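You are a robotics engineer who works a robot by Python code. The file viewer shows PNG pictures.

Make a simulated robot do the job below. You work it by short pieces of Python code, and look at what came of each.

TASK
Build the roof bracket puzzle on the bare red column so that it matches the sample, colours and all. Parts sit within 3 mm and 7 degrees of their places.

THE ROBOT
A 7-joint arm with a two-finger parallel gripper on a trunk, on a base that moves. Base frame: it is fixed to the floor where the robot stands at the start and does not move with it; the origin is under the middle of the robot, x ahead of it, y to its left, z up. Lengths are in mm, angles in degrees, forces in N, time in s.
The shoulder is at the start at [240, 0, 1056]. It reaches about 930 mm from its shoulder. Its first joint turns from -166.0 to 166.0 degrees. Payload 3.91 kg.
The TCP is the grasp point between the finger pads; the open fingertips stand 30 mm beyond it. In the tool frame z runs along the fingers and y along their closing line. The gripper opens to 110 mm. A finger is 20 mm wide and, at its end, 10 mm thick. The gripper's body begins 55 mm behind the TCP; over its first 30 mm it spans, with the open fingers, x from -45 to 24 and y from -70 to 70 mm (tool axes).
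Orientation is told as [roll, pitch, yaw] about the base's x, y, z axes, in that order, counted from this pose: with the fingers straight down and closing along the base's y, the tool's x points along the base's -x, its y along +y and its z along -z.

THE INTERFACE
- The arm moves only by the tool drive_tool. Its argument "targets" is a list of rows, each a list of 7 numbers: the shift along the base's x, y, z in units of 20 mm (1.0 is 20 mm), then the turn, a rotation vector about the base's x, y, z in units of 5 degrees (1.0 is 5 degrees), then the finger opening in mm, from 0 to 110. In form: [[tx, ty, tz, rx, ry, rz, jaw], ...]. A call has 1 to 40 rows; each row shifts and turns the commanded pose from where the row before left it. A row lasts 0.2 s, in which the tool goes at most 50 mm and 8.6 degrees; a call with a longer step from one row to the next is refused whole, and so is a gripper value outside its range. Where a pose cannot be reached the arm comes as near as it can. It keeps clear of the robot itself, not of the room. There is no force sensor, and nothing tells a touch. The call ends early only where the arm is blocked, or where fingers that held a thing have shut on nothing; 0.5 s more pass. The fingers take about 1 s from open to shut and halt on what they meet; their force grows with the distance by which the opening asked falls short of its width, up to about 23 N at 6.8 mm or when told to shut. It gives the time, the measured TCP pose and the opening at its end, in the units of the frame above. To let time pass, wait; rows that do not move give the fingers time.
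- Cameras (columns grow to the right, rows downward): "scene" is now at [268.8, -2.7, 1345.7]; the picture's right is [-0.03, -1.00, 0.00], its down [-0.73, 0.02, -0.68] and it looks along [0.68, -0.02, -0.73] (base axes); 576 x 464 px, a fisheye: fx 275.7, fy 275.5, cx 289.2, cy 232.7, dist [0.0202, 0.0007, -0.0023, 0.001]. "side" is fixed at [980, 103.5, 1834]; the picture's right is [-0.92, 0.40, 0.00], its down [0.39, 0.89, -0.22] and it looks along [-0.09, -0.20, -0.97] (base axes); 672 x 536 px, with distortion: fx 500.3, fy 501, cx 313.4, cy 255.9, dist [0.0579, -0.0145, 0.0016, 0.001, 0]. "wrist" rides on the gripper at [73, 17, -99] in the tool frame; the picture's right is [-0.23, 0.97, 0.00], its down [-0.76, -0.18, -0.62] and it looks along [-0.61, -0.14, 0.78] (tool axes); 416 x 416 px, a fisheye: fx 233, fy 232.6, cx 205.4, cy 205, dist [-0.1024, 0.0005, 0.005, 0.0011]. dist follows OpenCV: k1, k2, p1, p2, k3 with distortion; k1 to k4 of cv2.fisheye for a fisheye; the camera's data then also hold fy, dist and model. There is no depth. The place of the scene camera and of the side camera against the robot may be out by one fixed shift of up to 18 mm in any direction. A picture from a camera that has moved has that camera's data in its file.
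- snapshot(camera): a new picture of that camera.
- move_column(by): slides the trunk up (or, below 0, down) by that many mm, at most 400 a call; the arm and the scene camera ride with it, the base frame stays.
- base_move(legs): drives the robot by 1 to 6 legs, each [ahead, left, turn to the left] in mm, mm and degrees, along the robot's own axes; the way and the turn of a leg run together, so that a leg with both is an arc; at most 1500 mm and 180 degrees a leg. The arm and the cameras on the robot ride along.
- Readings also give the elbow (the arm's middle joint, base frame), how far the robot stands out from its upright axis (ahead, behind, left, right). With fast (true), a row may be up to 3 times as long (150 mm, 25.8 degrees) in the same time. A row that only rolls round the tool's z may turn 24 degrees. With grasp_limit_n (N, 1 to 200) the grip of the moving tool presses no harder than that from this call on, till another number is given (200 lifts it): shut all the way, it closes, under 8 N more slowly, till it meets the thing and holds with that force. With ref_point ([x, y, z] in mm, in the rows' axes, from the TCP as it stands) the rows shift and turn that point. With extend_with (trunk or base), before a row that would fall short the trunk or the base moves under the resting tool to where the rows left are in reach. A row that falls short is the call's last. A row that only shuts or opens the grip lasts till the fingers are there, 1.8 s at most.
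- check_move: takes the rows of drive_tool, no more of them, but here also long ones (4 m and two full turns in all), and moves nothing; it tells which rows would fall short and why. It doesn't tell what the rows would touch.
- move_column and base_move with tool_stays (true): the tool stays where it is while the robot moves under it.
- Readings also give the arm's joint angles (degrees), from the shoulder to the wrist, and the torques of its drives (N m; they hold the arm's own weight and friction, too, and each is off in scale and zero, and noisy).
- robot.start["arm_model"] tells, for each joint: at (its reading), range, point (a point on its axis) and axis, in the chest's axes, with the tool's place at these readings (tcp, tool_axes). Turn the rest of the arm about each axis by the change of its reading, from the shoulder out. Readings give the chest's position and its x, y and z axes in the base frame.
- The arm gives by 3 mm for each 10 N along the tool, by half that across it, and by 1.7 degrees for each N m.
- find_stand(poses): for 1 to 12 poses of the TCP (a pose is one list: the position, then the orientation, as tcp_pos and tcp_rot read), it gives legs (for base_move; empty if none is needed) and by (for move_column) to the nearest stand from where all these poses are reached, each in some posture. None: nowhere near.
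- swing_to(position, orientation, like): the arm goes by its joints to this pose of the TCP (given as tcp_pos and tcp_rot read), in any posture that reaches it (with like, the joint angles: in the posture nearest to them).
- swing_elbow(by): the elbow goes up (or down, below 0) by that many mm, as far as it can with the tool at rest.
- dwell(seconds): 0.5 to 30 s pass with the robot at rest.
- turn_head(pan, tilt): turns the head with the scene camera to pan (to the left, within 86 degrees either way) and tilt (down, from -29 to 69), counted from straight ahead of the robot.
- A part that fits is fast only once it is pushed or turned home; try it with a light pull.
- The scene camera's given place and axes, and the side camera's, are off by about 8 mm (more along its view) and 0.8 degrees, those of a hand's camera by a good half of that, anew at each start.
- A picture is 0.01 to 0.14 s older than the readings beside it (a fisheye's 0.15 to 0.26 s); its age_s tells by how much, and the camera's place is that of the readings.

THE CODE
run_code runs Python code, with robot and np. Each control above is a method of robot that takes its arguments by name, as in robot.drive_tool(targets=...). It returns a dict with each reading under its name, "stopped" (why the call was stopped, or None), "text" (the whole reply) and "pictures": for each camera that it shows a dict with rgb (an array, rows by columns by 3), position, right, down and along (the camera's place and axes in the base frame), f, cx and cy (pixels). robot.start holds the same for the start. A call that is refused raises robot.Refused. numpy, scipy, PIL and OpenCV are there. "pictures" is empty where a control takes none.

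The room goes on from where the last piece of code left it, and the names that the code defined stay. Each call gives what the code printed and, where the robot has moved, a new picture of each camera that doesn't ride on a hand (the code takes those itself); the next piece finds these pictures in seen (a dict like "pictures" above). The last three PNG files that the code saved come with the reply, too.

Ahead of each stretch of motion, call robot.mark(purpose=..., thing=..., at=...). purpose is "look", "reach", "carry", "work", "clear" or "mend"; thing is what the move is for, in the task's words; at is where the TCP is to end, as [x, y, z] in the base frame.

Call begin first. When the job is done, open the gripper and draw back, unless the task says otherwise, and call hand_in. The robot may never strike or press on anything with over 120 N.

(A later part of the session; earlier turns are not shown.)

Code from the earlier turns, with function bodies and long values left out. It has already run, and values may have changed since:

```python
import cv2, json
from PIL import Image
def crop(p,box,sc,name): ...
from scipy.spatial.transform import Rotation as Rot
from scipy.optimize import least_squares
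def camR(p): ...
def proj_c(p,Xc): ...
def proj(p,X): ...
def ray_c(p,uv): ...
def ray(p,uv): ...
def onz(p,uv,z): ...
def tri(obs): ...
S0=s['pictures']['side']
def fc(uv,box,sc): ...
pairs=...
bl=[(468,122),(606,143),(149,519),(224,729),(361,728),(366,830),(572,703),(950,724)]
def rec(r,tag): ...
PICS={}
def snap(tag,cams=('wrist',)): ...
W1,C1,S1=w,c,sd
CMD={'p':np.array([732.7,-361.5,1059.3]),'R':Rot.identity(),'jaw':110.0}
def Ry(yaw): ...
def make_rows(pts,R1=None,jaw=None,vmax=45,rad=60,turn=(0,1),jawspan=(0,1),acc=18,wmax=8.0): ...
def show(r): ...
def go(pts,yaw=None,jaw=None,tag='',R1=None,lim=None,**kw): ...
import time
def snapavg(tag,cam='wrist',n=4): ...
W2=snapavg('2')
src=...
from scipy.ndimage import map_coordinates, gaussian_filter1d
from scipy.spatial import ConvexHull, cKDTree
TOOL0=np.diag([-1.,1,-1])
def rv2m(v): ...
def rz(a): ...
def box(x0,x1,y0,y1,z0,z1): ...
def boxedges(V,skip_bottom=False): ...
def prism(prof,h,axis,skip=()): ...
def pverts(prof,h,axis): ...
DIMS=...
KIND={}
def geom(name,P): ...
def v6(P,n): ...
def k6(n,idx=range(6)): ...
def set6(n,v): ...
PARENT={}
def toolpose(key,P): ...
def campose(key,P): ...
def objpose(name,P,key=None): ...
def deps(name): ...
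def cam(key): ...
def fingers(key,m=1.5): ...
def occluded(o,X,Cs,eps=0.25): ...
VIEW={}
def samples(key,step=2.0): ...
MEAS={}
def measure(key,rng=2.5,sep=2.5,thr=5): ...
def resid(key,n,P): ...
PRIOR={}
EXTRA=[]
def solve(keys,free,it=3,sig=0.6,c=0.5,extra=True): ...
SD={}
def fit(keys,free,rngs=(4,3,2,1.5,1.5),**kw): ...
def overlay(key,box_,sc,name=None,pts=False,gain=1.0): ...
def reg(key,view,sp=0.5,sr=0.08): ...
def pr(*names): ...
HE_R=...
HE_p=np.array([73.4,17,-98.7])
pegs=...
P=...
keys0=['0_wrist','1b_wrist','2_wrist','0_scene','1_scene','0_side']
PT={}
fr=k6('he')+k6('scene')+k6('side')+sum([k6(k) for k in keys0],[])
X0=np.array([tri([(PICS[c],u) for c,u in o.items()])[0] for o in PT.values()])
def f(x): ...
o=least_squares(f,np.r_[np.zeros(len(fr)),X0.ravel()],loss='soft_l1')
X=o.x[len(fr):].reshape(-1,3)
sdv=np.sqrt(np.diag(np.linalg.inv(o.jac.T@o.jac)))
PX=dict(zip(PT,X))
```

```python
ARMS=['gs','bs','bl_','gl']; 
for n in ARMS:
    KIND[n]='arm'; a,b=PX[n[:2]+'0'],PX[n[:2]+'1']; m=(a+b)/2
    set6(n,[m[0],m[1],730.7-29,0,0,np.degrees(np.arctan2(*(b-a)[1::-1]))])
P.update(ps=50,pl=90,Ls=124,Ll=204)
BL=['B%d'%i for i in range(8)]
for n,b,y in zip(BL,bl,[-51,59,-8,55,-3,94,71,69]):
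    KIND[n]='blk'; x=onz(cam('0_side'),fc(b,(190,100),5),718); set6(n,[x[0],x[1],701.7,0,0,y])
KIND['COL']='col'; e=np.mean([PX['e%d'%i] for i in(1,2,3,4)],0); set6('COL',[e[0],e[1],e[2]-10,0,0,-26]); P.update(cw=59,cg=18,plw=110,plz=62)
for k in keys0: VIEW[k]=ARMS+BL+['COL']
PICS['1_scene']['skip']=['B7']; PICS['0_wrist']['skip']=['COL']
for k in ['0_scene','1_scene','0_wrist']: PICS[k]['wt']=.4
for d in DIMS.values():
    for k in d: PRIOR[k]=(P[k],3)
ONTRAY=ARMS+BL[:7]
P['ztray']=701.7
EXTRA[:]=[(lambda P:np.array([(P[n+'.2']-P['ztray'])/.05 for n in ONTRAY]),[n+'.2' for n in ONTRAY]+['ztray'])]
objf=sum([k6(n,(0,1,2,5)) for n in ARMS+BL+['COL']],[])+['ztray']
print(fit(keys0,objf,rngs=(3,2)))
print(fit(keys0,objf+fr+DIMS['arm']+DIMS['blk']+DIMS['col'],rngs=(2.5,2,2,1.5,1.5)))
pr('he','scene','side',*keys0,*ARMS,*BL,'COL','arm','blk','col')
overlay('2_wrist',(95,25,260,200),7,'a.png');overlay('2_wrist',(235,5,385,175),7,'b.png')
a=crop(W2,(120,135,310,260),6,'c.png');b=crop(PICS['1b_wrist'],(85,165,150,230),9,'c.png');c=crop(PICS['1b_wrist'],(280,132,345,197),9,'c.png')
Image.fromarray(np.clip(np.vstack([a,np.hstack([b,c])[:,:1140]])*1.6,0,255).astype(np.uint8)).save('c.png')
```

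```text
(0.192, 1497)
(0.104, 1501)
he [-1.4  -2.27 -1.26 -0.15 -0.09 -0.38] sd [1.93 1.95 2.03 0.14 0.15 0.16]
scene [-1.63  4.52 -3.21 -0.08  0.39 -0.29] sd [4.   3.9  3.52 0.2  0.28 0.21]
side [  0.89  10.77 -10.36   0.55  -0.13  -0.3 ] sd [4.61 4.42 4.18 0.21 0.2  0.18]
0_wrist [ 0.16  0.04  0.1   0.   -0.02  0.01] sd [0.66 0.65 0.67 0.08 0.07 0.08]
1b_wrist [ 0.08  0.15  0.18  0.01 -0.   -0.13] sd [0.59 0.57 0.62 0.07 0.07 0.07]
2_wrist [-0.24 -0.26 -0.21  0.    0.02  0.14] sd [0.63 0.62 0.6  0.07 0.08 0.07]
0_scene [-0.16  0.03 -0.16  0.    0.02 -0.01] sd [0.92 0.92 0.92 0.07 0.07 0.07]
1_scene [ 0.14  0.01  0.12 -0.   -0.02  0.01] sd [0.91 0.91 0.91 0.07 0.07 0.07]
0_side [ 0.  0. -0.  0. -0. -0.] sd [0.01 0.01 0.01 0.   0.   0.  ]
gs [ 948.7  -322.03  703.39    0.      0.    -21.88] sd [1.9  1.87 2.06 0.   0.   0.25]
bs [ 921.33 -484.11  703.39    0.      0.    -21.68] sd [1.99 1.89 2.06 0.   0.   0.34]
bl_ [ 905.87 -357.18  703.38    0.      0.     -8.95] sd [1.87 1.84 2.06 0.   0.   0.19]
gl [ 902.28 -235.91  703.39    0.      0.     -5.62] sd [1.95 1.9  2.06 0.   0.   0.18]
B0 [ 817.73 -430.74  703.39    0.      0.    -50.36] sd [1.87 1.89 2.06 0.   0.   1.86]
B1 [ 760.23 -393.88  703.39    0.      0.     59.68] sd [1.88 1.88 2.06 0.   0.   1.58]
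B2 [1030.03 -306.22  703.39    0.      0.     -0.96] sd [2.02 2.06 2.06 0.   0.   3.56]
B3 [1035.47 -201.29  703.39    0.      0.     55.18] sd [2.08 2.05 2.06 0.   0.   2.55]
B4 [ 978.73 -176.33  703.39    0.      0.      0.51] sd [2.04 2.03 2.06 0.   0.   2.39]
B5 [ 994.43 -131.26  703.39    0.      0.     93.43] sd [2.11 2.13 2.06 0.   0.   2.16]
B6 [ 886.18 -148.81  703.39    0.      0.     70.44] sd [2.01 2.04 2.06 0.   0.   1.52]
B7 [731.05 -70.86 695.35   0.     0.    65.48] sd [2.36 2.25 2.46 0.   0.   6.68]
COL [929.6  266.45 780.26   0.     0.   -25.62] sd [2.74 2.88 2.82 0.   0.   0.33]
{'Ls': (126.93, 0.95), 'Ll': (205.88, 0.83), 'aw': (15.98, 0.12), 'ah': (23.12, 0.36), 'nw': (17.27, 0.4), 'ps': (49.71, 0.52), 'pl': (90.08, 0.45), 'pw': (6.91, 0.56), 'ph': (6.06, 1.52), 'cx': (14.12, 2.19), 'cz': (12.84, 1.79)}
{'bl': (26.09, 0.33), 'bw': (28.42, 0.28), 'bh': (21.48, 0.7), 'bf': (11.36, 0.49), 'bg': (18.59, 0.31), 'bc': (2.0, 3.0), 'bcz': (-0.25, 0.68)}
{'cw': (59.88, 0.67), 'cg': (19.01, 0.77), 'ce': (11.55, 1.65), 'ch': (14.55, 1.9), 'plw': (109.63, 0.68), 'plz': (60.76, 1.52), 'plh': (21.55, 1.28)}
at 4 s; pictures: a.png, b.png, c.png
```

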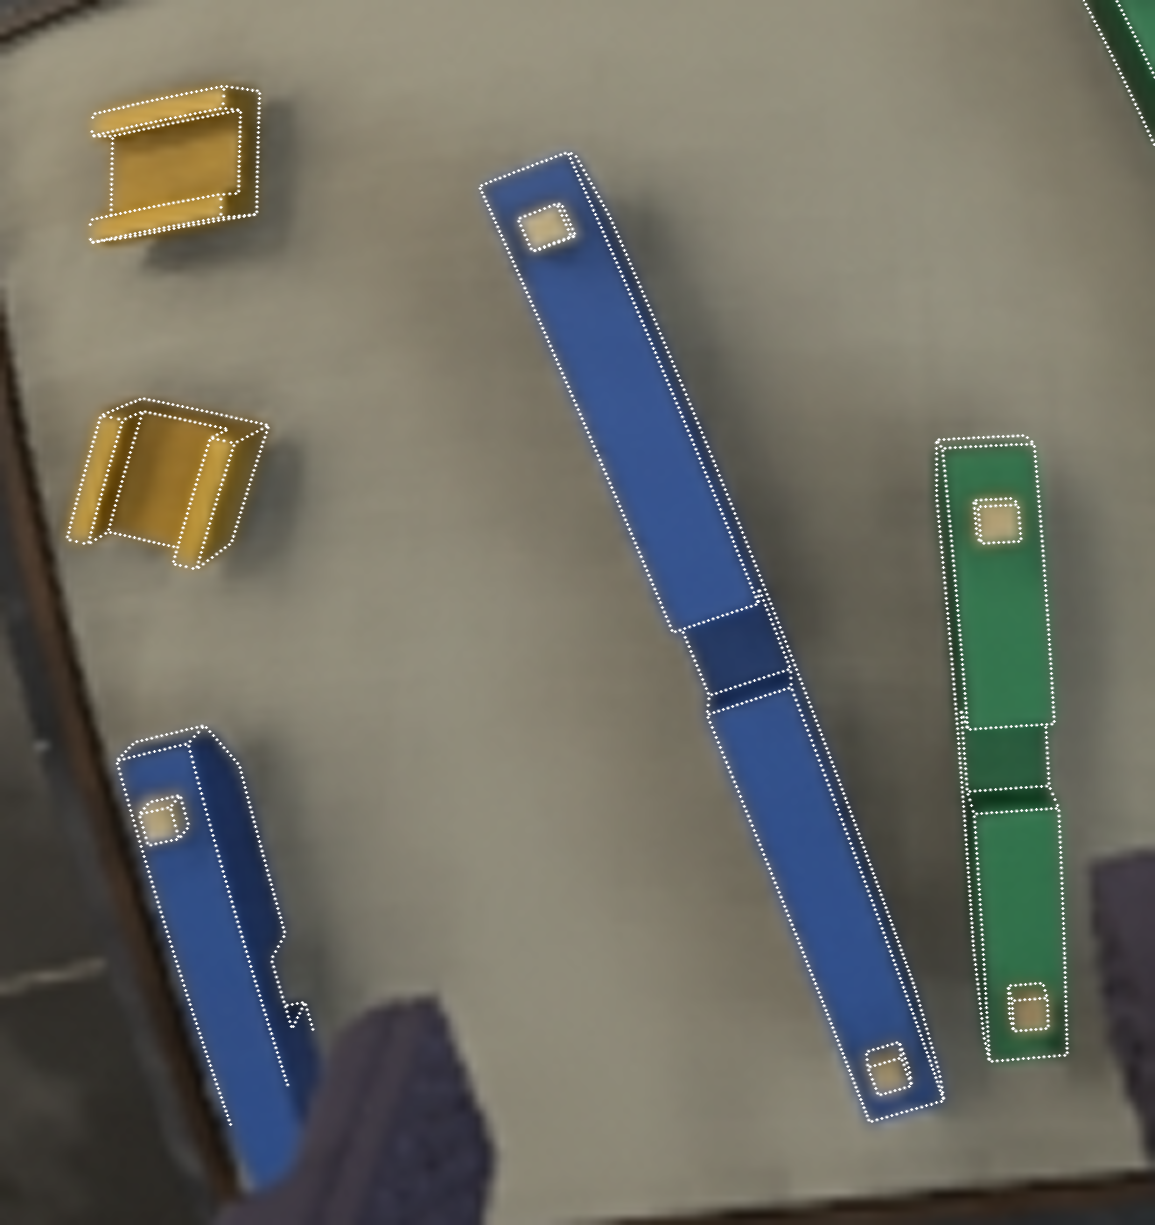

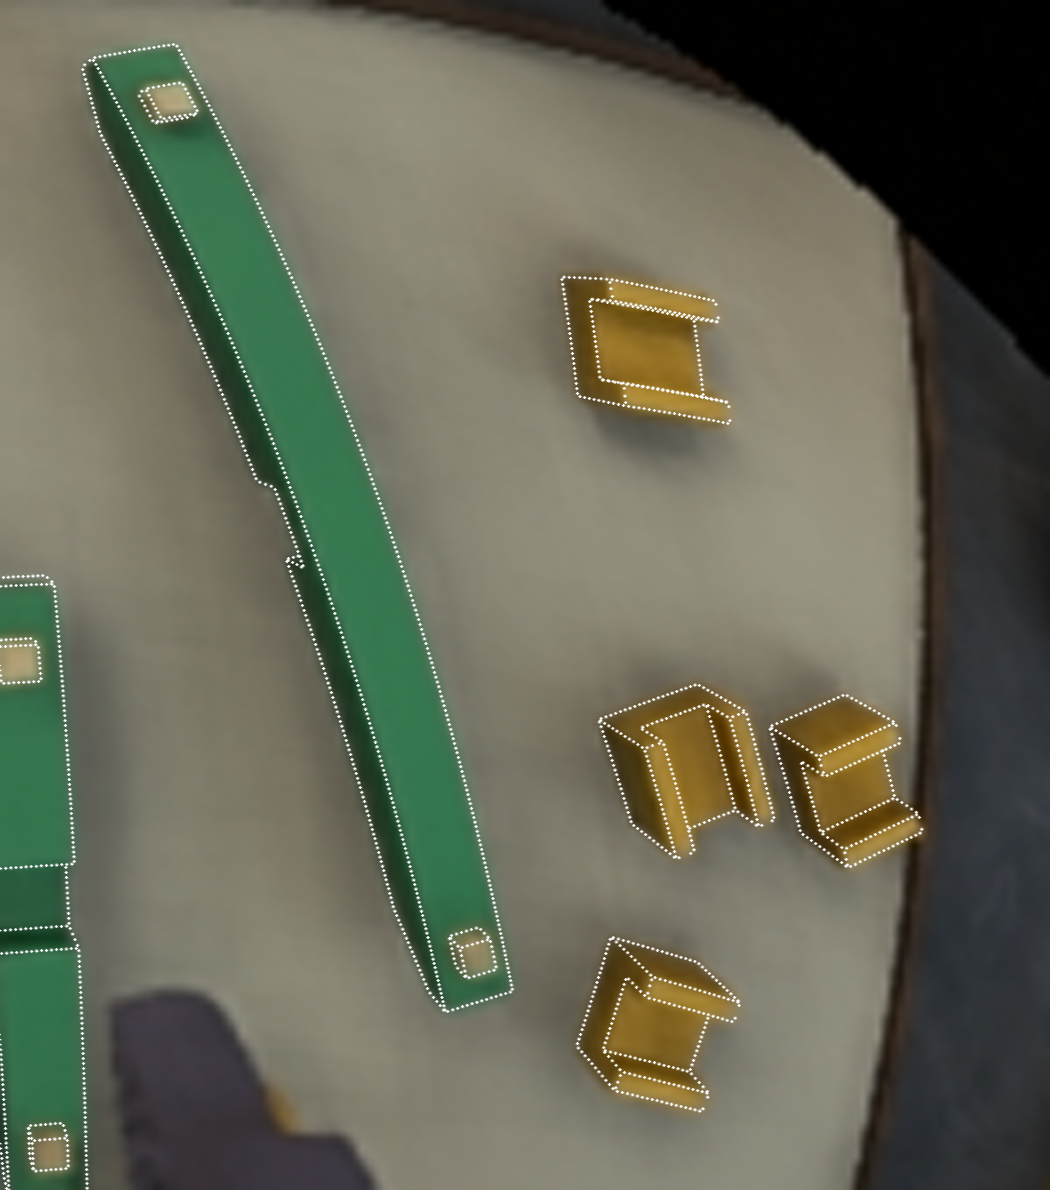

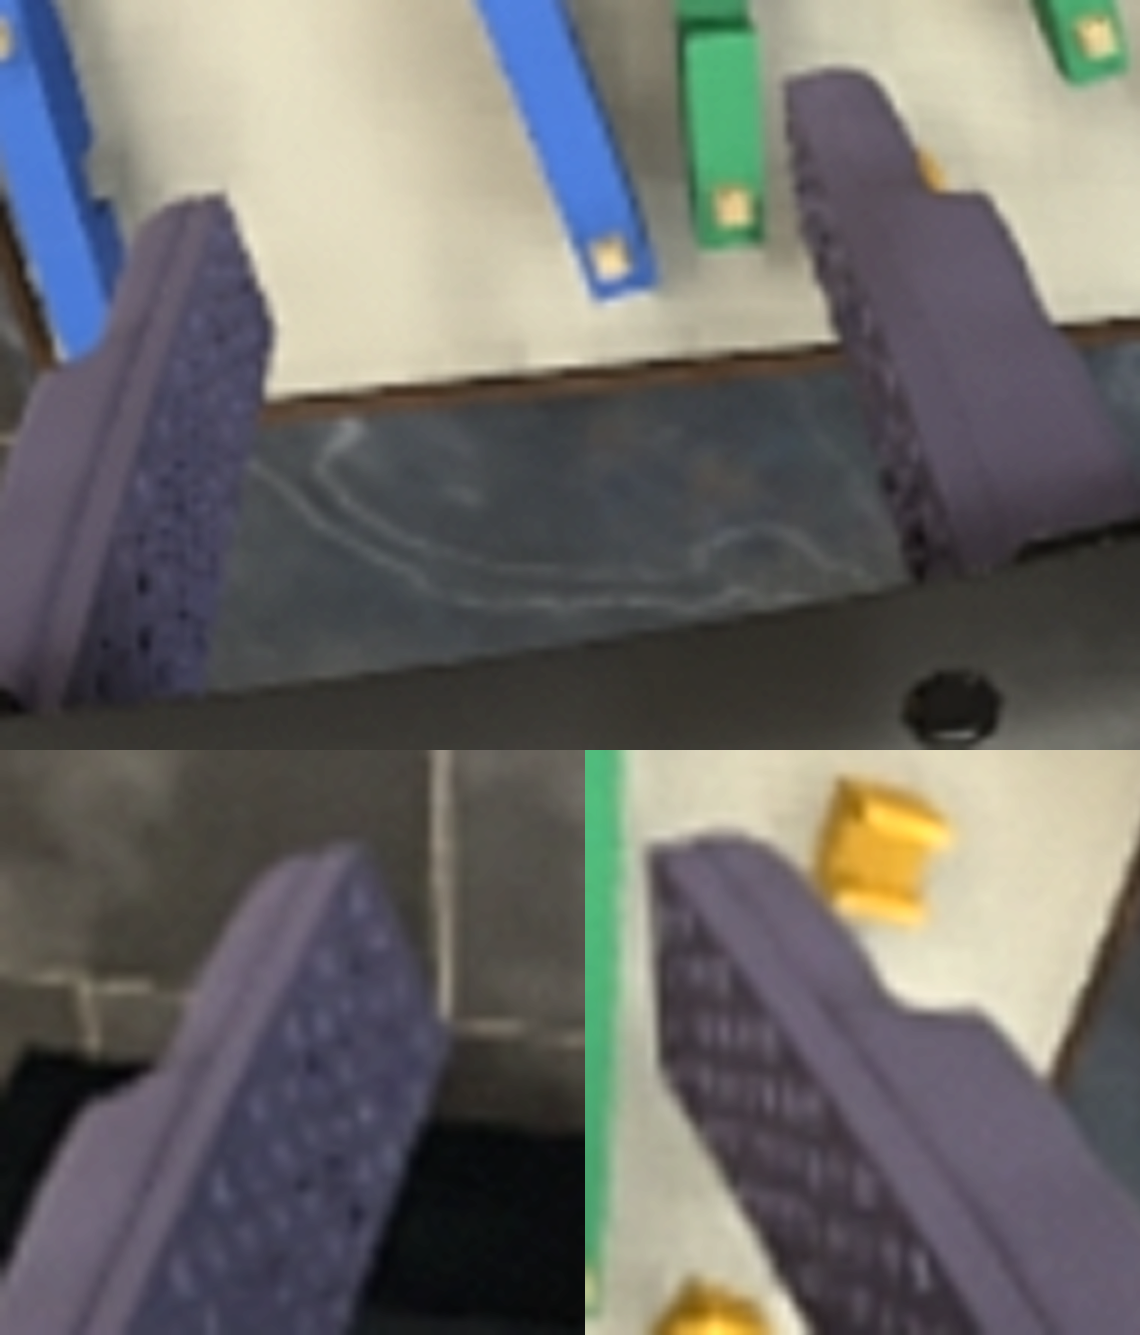

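```python
FP=[((1,-30),fc((221,192),(120,135),6)),((-1,-30),fc((275,327),(120,135),6)),((1,30),fc((783,79),(120,135),6)),
((1,-55.05),fc((358,90),(85,165),9)),((-1,-55.05),fc((451,287),(85,165),9)),((1,55.05),fc((62,95),(280,132),9)),((-1,55.05),fc((75,320),(280,132),9))]
P.update(fw=10.,fz=30.,fg=0.); PRIOR.update(fw=(10,.7),fz=(30,.5),fg=(0,.3))
def fres(P):
    h=v6(P,'he'); Rc=(rv2m(h[3:])@HE_R.T).T; X=np.array([[a*P['fw'],b+np.sign(b)*P['fg'],P['fz']] for (a,b),u in FP])
    return (proj_c(W2,(X-HE_p-h[:3])@Rc.T)-[u for _,u in FP]).ravel()/.4
print(fres(P)*.4)
EXTRA.append((fres,k6('he')+['fw','fz','fg']))
P.update(bc=0.01,bcz=0.01); DIMS['blk']=['bl','bw','bh','bf','bg']
dimf=DIMS['arm']+DIMS['blk']+DIMS['col']+['fw','fz','fg']
print(fit(keys0,objf+fr+dimf,rngs=(2,1.5,1.5)))
print(fres(P)*.4,P['fw'],P['fz'],P['fg'])
pr('he','scene','side',*keys0,*ARMS,*BL,'COL','arm','blk','col')
a=overlay('0_side',(325,385,405,465),7);b=overlay('1_scene',(140,225,220,305),7)
Image.fromarray(np.hstack([a,b])).save('a.png')
R,t=objpose('gs',P);R2,t2=objpose('bl_',P)
for x in(-55,-43,-33,-22,-12): print(x,'gap to long blue',(R2.T@(t+R@[x,-8,0]-t2))[1]-8)
```

```text
[ 1.84 -2.02  2.09  0.12  0.95 -1.77  0.52 -1.46  0.71 -0.46  2.06 -1.51  1.99  0.02]
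(0.105, 1508)
[ 0.52 -0.24  0.33  0.35 -0.54 -0.1  -0.15  0.14 -0.52 -0.29  0.19  0.08  0.14  0.07] 9.534642619941824 30.05380146863276 0.43014377537543164
he [-0.13 -0.98 -2.68 -0.19 -0.1  -0.35] sd [0.52 0.37 0.83 0.12 0.14 0.11]
scene [-2.98  5.87 -1.48 -0.02  0.36 -0.32] sd [3.63 3.51 3.07 0.2  0.28 0.19]
side [ 0.71 11.59 -8.03  0.6  -0.11 -0.35] sd [4.33 4.04 3.65 0.21 0.2  0.14]
0_wrist [ 0.14  0.11  0.07  0.01 -0.02  0.01] sd [0.66 0.63 0.67 0.08 0.07 0.08]
1b_wrist [ 0.19  0.21  0.17  0.01 -0.01 -0.13] sd [0.58 0.55 0.62 0.07 0.07 0.07]
2_wrist [-0.32 -0.41 -0.21 -0.01  0.03  0.15] sd [0.6  0.58 0.59 0.07 0.07 0.07]
0_scene [-0.18  0.06 -0.16  0.    0.02 -0.01] sd [0.92 0.92 0.92 0.07 0.07 0.07]
1_scene [ 0.15 -0.    0.14 -0.   -0.02  0.  ] sd [0.91 0.91 0.91 0.07 0.07 0.07]
0_side [ 0.  0. -0.  0. -0. -0.] sd [0.01 0.01 0.01 0.   0.   0.  ]
gs [ 947.83 -320.48  704.74    0.      0.    -21.91] sd [1.02 0.78 1.36 0.   0.   0.22]
bs [ 920.4  -482.61  704.74    0.      0.    -21.75] sd [1.26 0.97 1.36 0.   0.   0.31]
bl_ [ 904.95 -355.62  704.74    0.      0.     -8.97] sd [0.93 0.73 1.36 0.   0.   0.14]
gl [ 901.45 -234.31  704.74    0.      0.     -5.64] sd [1.01 0.83 1.36 0.   0.   0.14]
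B0 [ 816.54 -429.09  704.74    0.      0.    -50.01] sd [0.9  0.88 1.36 0.   0.   1.64]
B1 [ 759.32 -392.18  704.74    0.      0.     59.76] sd [0.91 0.78 1.36 0.   0.   1.25]
B2 [1029.13 -304.78  704.74    0.      0.     -1.08] sd [1.26 1.17 1.36 0.   0.   3.53]
B3 [1034.8  -200.    704.74    0.      0.     56.26] sd [1.3  1.06 1.36 0.   0.   1.93]
B4 [ 977.94 -174.47  704.74    0.      0.      0.23] sd [1.16 1.06 1.36 0.   0.   2.31]
B5 [ 993.97 -129.62  704.74    0.      0.     93.37] sd [1.22 1.23 1.36 0.   0.   1.94]
B6 [ 885.34 -147.26  704.74    0.      0.     70.57] sd [0.97 1.08 1.36 0.   0.   1.35]
B7 [730.4  -69.05 696.83   0.     0.    67.  ] sd [1.52 1.36 1.93 0.   0.   6.63]
COL [929.12 268.32 782.1    0.     0.   -25.67] sd [1.7  2.16 2.35 0.   0.   0.31]
{'Ls': (126.92, 1.0), 'Ll': (205.95, 0.81), 'aw': (16.0, 0.11), 'ah': (23.13, 0.36), 'nw': (17.29, 0.39), 'ps': (49.73, 0.52), 'pl': (90.01, 0.43), 'pw': (7.1, 0.53), 'ph': (5.73, 1.54), 'cx': (14.23, 2.21), 'cz': (12.77, 1.74)}
{'bl': (26.02, 0.3), 'bw': (28.56, 0.26), 'bh': (20.97, 0.51), 'bf': (11.52, 0.5), 'bg': (18.55, 0.3)}
{'cw': (59.89, 0.67), 'cg': (19.05, 0.77), 'ce': (11.54, 1.65), 'ch': (14.54, 1.9), 'plw': (109.76, 0.68), 'plz': (60.78, 1.52), 'plh': (20.45, 1.14)}
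-55 gap to long blue 37.91021025623379
-43 gap to long blue 35.22369113924821
-33 gap to long blue 32.984925208426894
-22 gap to long blue 30.522282684523447
-12 gap to long blue 28.283516753702116
at 4 s; pictures: a.png
```

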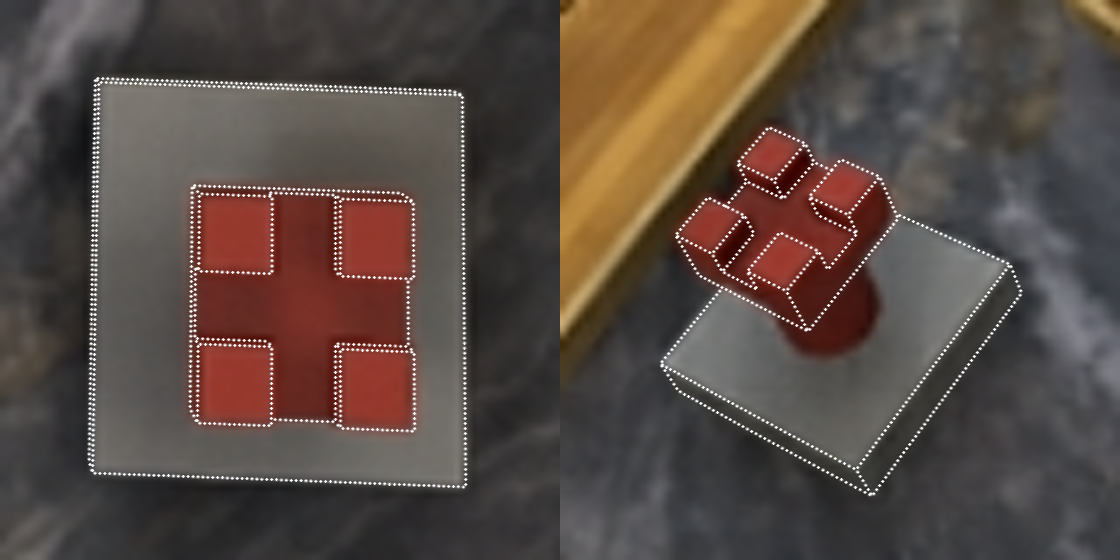

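```python
R,t=objpose('gs',P); g=t+R@[-20.5,0,0]
robot.mark(purpose='reach',thing='short green arm',at=[g[0],g[1],749])
r=go([[g[0],g[1],790]],P['gs.5'],36,'w3')
KEYS=list(keys0); LOOSE=ARMS+BL
def look(tag,view,n=3):
    time.sleep(.3); p=snapavg(tag,'wrist',n); k=tag+'_wrist'; reg(k,view); print(k,'read-cmd',p['pt']-CMD['p']); return k
k=look('3',LOOSE); KEYS.append(k)
print(fit([k],k6(k),rngs=(4,3,2),extra=False))
def camf(keys): return k6('he')+k6('scene')+k6('side')+sum([k6(k) for k in keys],[])
print(fit(KEYS,objf+camf(KEYS)+dimf,rngs=(2.5,2,1.5,1.5)))
pr('he','2_wrist',k,*ARMS,'arm','blk')
overlay(k,(60,0,400,260),4,'a.png'); crop(PICS[k],(140,50,290,250),6,'b.png');
```

```text
t 5.5 tcp [928.9, -313.7, 789.4] [0.0, 0.3, -22.0] grip 35.5 | cmd [ 928.81 -312.84  790.  ] [  0.     0.   -21.91] d [ 0.09 -0.86 -0.6 ] stop None
   q [-16.3, 88.7, 97.6, 94.6, 91.7, 82.6, 123.6] tq [0.22, 17.29, -8.51, -0.57, -0.09, 0.07, -0.13] chest [369.4, -38.0, 1056.3] elbow [823.7, 26.3, 1041.7]
3_wrist read-cmd [-0.38 -1.11 -0.84]
(0.133, 919)
(0.109, 2433)
he [-0.25 -1.02 -2.74 -0.2  -0.05 -0.37] sd [0.45 0.26 0.81 0.08 0.09 0.1 ]
2_wrist [-0.91 -0.36  0.16  0.02  0.06  0.09] sd [0.41 0.4  0.41 0.07 0.07 0.05]
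3_wrist [ 0.19 -0.08 -0.3  -0.04  0.    0.07] sd [0.41 0.4  0.41 0.06 0.06 0.05]
gs [ 946.48 -320.29  705.84    0.      0.    -21.85] sd [0.61 0.46 1.03 0.   0.   0.14]
bs [ 919.   -481.8   705.84    0.      0.    -21.86] sd [0.72 0.67 1.03 0.   0.   0.22]
bl_ [ 903.82 -355.33  705.83    0.      0.     -9.02] sd [0.57 0.46 1.03 0.   0.   0.12]
gl [ 900.55 -234.31  705.85    0.      0.     -5.71] sd [0.64 0.48 1.03 0.   0.   0.12]
{'Ls': (126.54, 0.74), 'Ll': (205.1, 0.61), 'aw': (15.92, 0.07), 'ah': (23.28, 0.16), 'nw': (16.98, 0.2), 'ps': (49.77, 0.28), 'pl': (89.58, 0.31), 'pw': (6.97, 0.29), 'ph': (7.22, 0.41), 'cx': (14.15, 1.13), 'cz': (12.84, 0.97)}
{'bl': (26.05, 0.18), 'bw': (28.52, 0.18), 'bh': (21.36, 0.23), 'bf': (11.45, 0.21), 'bg': (18.34, 0.16)}
at 5 s; pictures: scene, side, a.png, b.png
```

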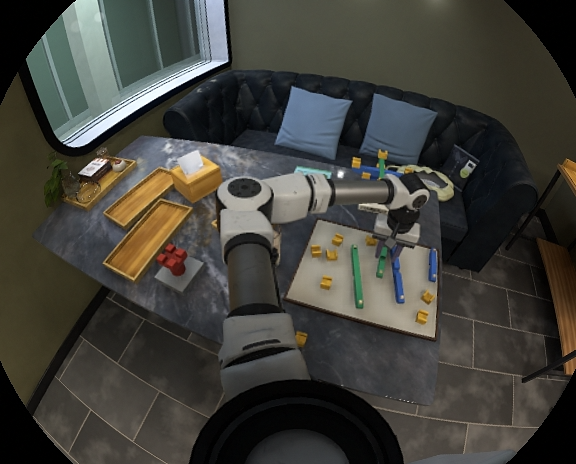

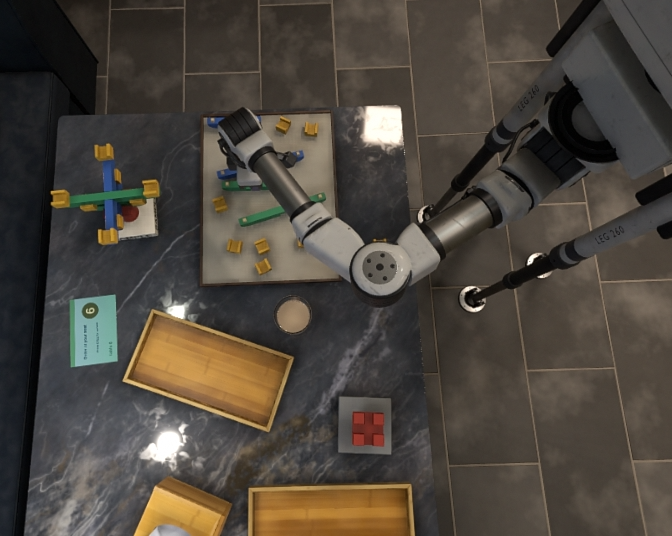

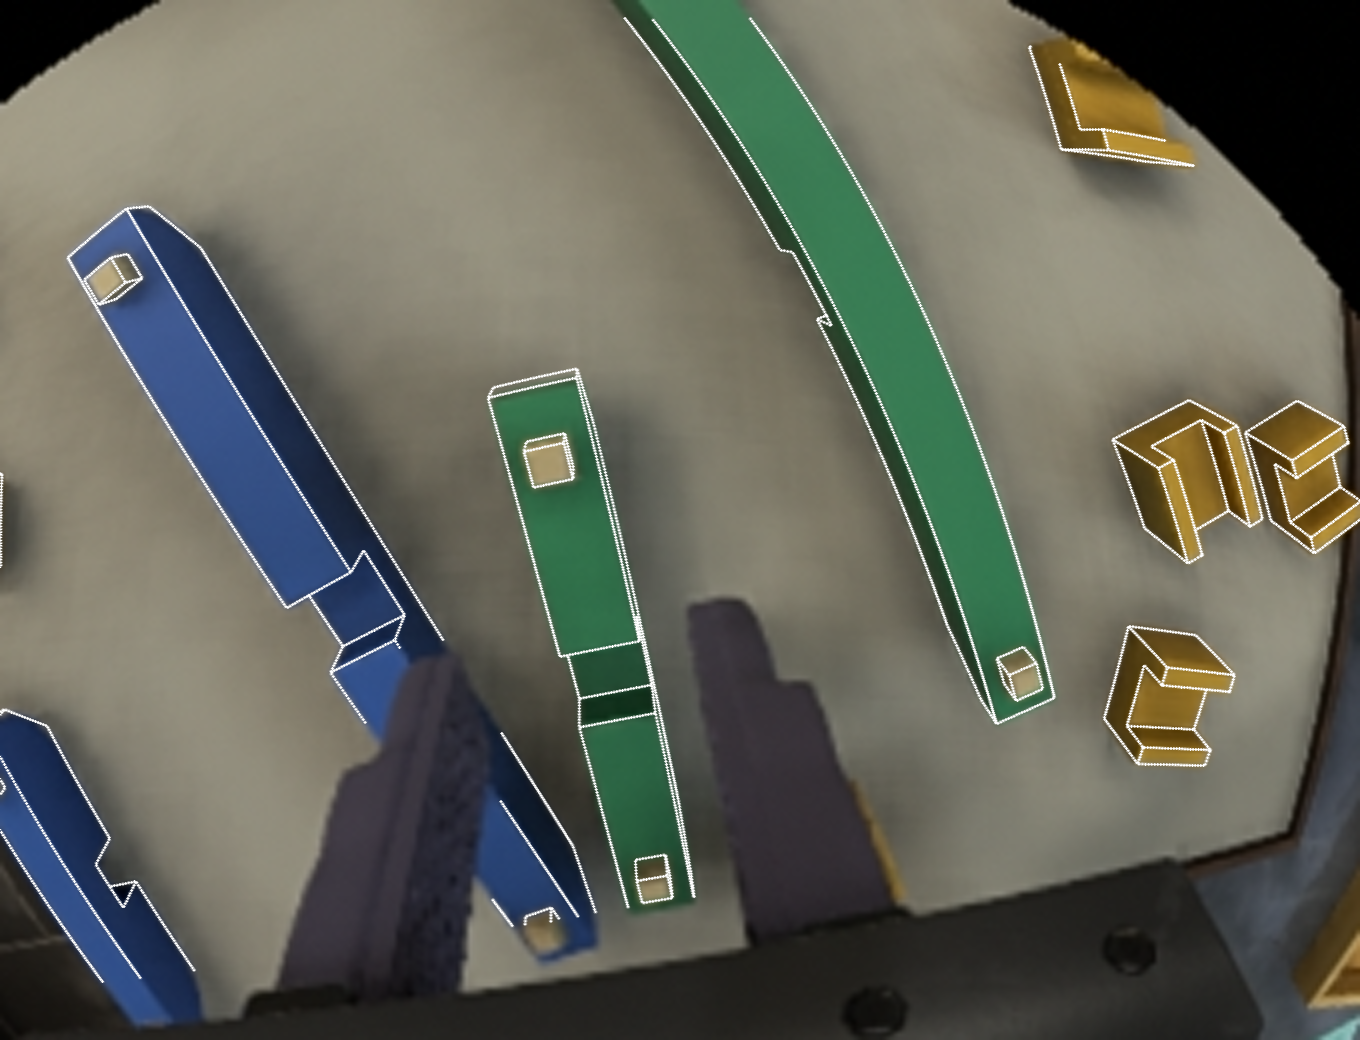

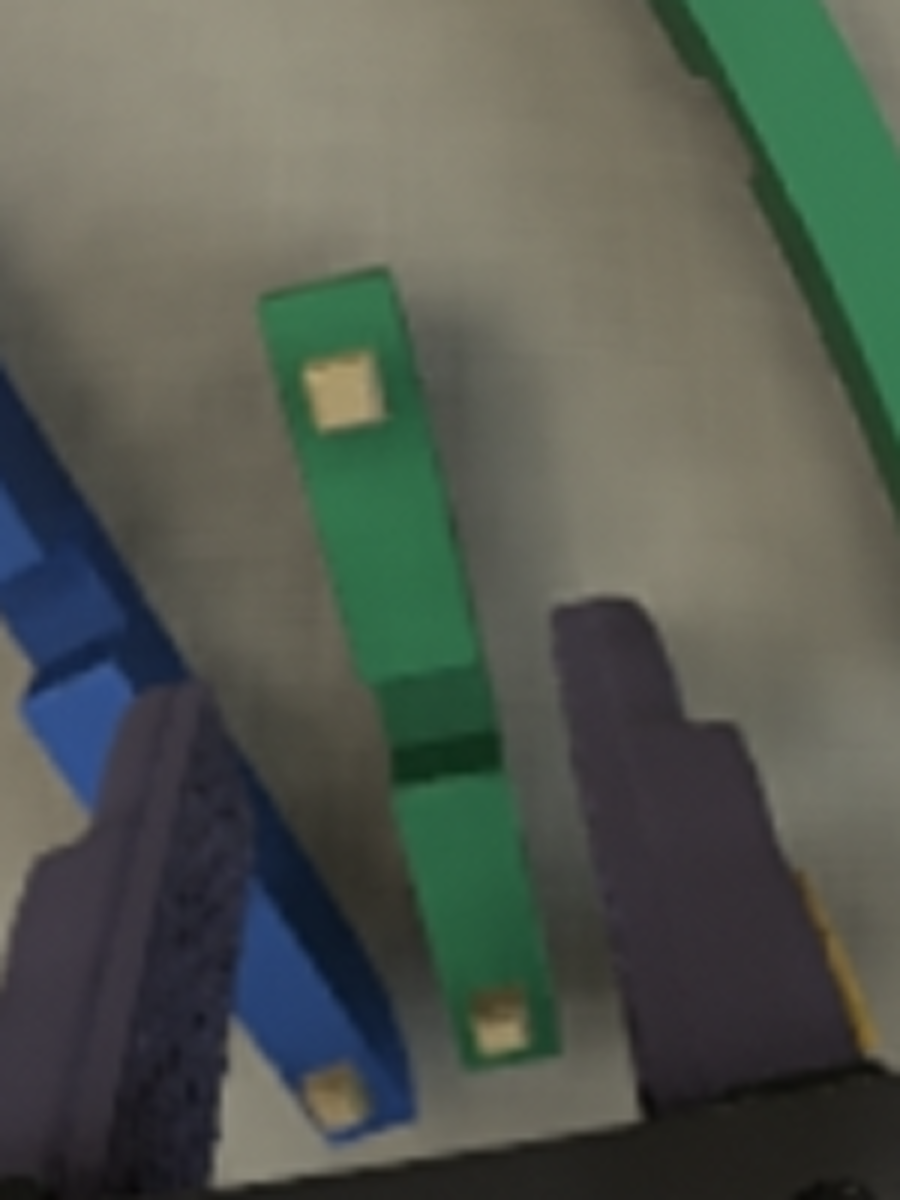

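```python
def grip(j,tag='',lim=None):
    args={} if lim is None else {'grasp_limit_n':lim}
    r=robot.drive_tool(targets=[[0,0,0,0,0,0,float(j)]],**args); CMD['jaw']=float(j); d=rec(r,tag); d['cmd']=dict(CMD); show(r); return r
def off(k):
    Rt,pt=toolpose(k,P); c=PICS[k]['cmd']; return pt-c['p'],(Rot.from_matrix(Rt@TOOL0)*c['R'].inv()).as_rotvec(degrees=True)
print(off('2_wrist'),off(k))
R,t=objpose('gs',P); g=t+R@[-20.5,0,P['ah']-9.5+30]
go([g-off(k)[0]],P['gs.5'],36,'gs_down')
grip(0,'gs_grip')
k=look('4',[n for n in LOOSE if n!='gs']+['gs_h'])
def hold(n,nh,k):
    R,t=objpose(n,P); Rt,pt=toolpose(k,P); Rp=Rt@TOOL0; KIND[nh]=KIND[n]; PARENT[nh]='tool'
    y=np.degrees(np.arctan2(*(Rp.T@R)[1::-1,0])); y=(y+90)%180-90
    set6(nh,[*(Rp.T@(t-pt)),0,0,y])
hold('gs','gs_h',k); pr('gs_h')
print(fit([k],k6(k)+k6('gs_h',(0,1,2,4,5)),rngs=(4,3,2,1.5),extra=False)); pr(k,'gs_h')
overlay(k,(60,0,400,260),4,'a.png'); crop(PICS[k],(140,50,290,250),6,'b.png');
Rc_,tc_=objpose('COL',P); yw=P['COL.5']+180; tg=tc_-rz(yw)@v6(P,'gs_h')[:3]; print(tg)
pts=[[*CMD['p'][:2],935],[tg[0],tg[1],935],[tg[0],tg[1],880]]
rows=make_rows(pts,Ry(yw),0,rad=[130,110],turn=(.07,.98))[0]; print(len(rows),robot.check_move(targets=rows)['text'])
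```

```text
(array([-1.1 ,  0.51,  0.19]), array([0.1 , 0.05, 0.16])) (array([-0.19, -1.19, -1.14]), array([0.1 , 0.27, 0.  ]))
t 6.5 tcp [928.2, -313.0, 752.0] [0.1, 0.3, -22.0] grip 35.5 | cmd [ 927.64 -311.47  750.76] [  0.     0.   -21.85] d [ 0.56 -1.53  1.24] stop None
   q [-15.9, 86.0, 100.7, 93.5, 94.5, 79.8, 123.7] tq [0.25, 16.95, -8.09, 0.4, -0.02, 0.05, -0.05] chest [369.4, -38.0, 1056.3] elbow [822.7, 26.3, 1023.5]
t 7.2 tcp [928.2, -313.0, 751.9] [0.1, 0.3, -22.0] grip 15.2 | cmd [ 927.64 -311.47  750.76] [  0.     0.   -21.85] d [ 0.56 -1.53  1.14] stop None
   q [-15.9, 86.0, 100.7, 93.5, 94.5, 79.8, 123.7] tq [0.39, 17.04, -8.22, 0.23, -0.01, -0.06, -0.14] chest [369.4, -38.0, 1056.3] elbow [825.9, 24.5, 1026.2]
4_wrist read-cmd [ 0.14 -0.97  0.05]
gs_h [ 20.5   -0.32 -44.86   0.     0.     0.16] sd [0 0 0 0 0 0]
(0.128, 808)
4_wrist [ 0.   -0.27 -0.19 -0.03 -0.01 -0.4 ] sd [0.07 0.04 0.05 0.03 0.04 0.02]
gs_h [ 19.72   0.19 -43.03   0.    -0.6    0.49] sd [0.48 0.16 0.6  0.   0.53 0.19]
[946.28 258.86 825.79]
27 every row is in reach
at 7 s; pictures: scene, side, a.png, b.png
```

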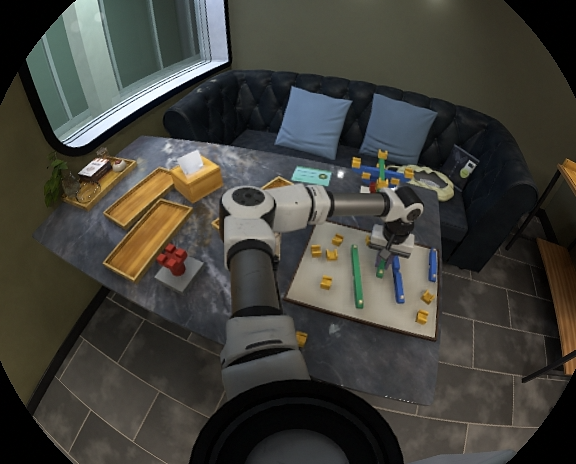

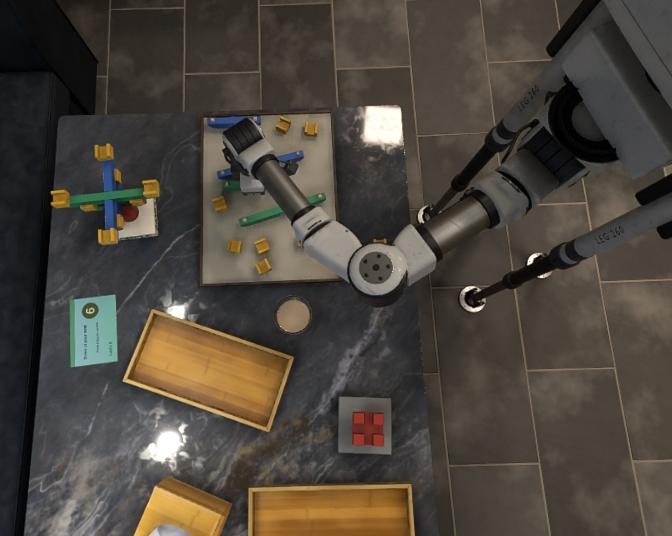

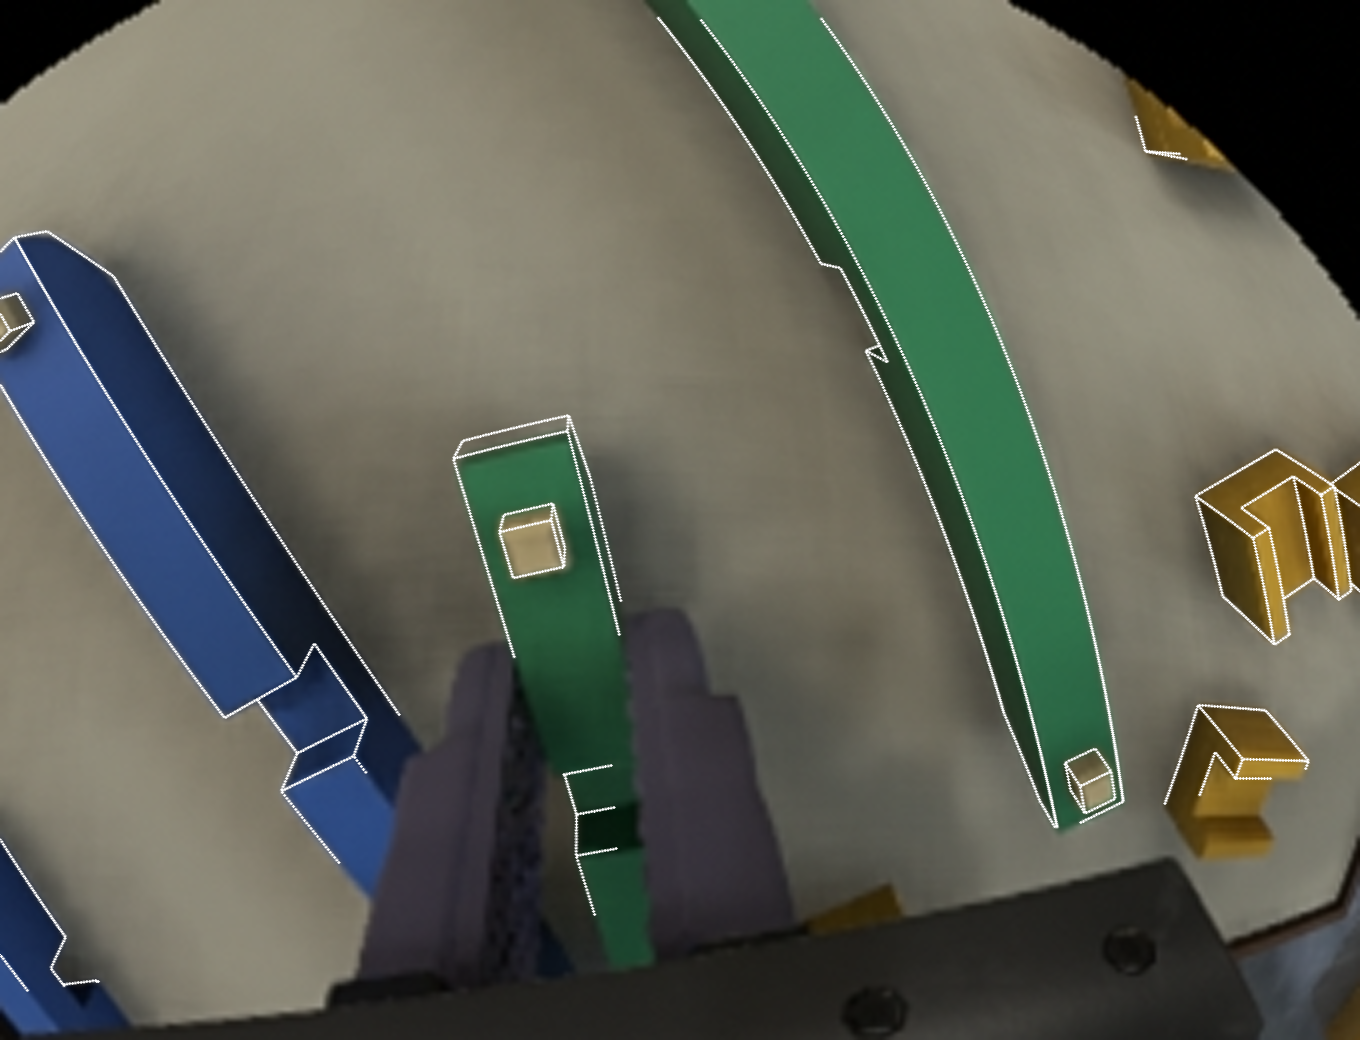

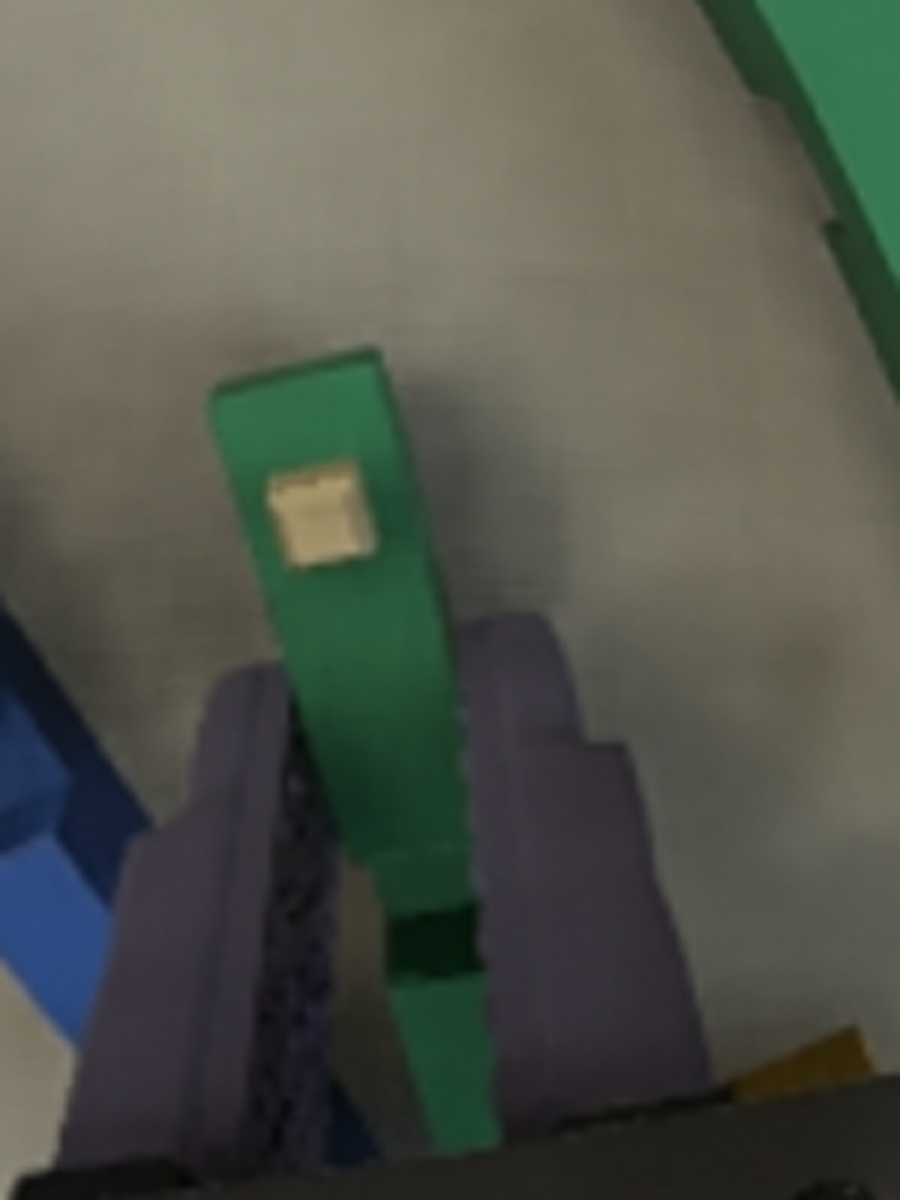

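```python
P.update(Ls=124,Ll=204); PRIOR.update(Ls=(124,.5),Ll=(204,.5))
KIND['gs_2']='arm'; set6('gs_2',v6(P,'gs')); VIEW[k]=[n for n in LOOSE if n!='gs']+['gs_2']; KEYS.append(k)
ONTRAY.append('gs_2'); EXTRA[0][1].append('gs_2.2'); objf+=k6('gs_2',(0,1,2,5))
print(fit(KEYS,objf+camf(KEYS)+dimf,rngs=(2.5,2,1.5,1.5)))
pr('he','2_wrist','3_wrist',k,*ARMS,'gs_2','arm','blk'); print(off('3_wrist'),off(k))
for kk in('3_wrist','4_wrist'): print(Rot.from_matrix(PICS[kk]['R0'].T@HE_R@TOOL0).as_euler('xyz',degrees=True),PICS[kk]['last']['tcp_rot'])
hold('gs_2','gs_h',k); pr('gs_h')
overlay(k,(60,0,400,260),4,'a.png')
robot.mark(purpose='carry',thing='short green arm',at=list(tg))
go(pts,yw,0,'gs_carry',rad=[130,110],turn=(.07,.98))
k=look('5',['COL','gs_h'])
overlay(k,(60,0,400,260),4,'b.png')
```

```text
(0.112, 3238)
he [-0.34 -0.96 -2.73 -0.18 -0.02 -0.36] sd [0.44 0.24 0.8  0.07 0.08 0.1 ]
2_wrist [-0.84 -0.22  0.04  0.03  0.05  0.19] sd [0.37 0.35 0.35 0.06 0.07 0.05]
3_wrist [ 0.11 -0.01 -0.15 -0.03  0.01  0.19] sd [0.31 0.31 0.31 0.05 0.06 0.05]
4_wrist [-0.06 -0.21  0.04 -0.02  0.01 -0.27] sd [0.32 0.32 0.32 0.05 0.06 0.05]
gs [ 946.25 -320.09  706.31    0.      0.    -21.72] sd [0.5  0.39 0.9  0.   0.   0.14]
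bs [ 918.81 -481.12  706.32    0.      0.    -21.72] sd [0.59 0.52 0.9  0.   0.   0.21]
bl_ [ 903.68 -355.1   706.3     0.      0.     -8.87] sd [0.47 0.38 0.9  0.   0.   0.11]
gl [ 900.31 -234.39  706.33    0.      0.     -5.6 ] sd [0.55 0.39 0.9  0.   0.   0.11]
gs_2 [ 946.34 -320.3   706.32    0.      0.    -21.84] sd [0.5  0.41 0.9  0.   0.   0.2 ]
{'Ls': (124.34, 0.34), 'Ll': (204.25, 0.36), 'aw': (15.86, 0.05), 'ah': (23.35, 0.11), 'nw': (16.94, 0.16), 'ps': (49.82, 0.18), 'pl': (89.28, 0.24), 'pw': (6.9, 0.18), 'ph': (7.26, 0.29), 'cx': (12.07, 0.58), 'cz': (14.83, 0.63)}
{'bl': (25.98, 0.14), 'bw': (28.49, 0.14), 'bh': (21.33, 0.15), 'bf': (11.51, 0.15), 'bg': (18.28, 0.13)}
(array([-0.27, -1.12, -0.99]), array([0.11, 0.27, 0.12])) (array([ 0.08, -1.18,  0.09]), array([ 0.15,  0.25, -0.43]))
[  0.07   0.29 -21.96] [0.0, 0.3, -22.0]
[  0.03   0.27 -22.02] [0.1, 0.3, -22.0]
gs_h [ 20.34  -0.06 -44.43   0.     0.     0.44] sd [0.48 0.16 0.6  0.   0.53 0.19]
t 13.1 tcp [948.1, 259.8, 881.3] [-0.2, 0.0, 154.3] grip 15.1 | cmd [946.28 258.86 880.  ] [  0.    0.  154.3] d [1.82 0.94 1.3 ] stop None
   q [-76.0, 99.5, 95.4, 88.5, 80.4, 85.0, 14.1] tq [-0.2, 18.22, -8.73, -1.14, 0.02, -0.09, -0.03] chest [369.5, -38.0, 1055.7] elbow [588.8, 300.0, 1110.1]
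5_wrist read-cmd [0.67 1.17 0.52]
at 13 s; pictures: scene, side, a.png, b.png
```

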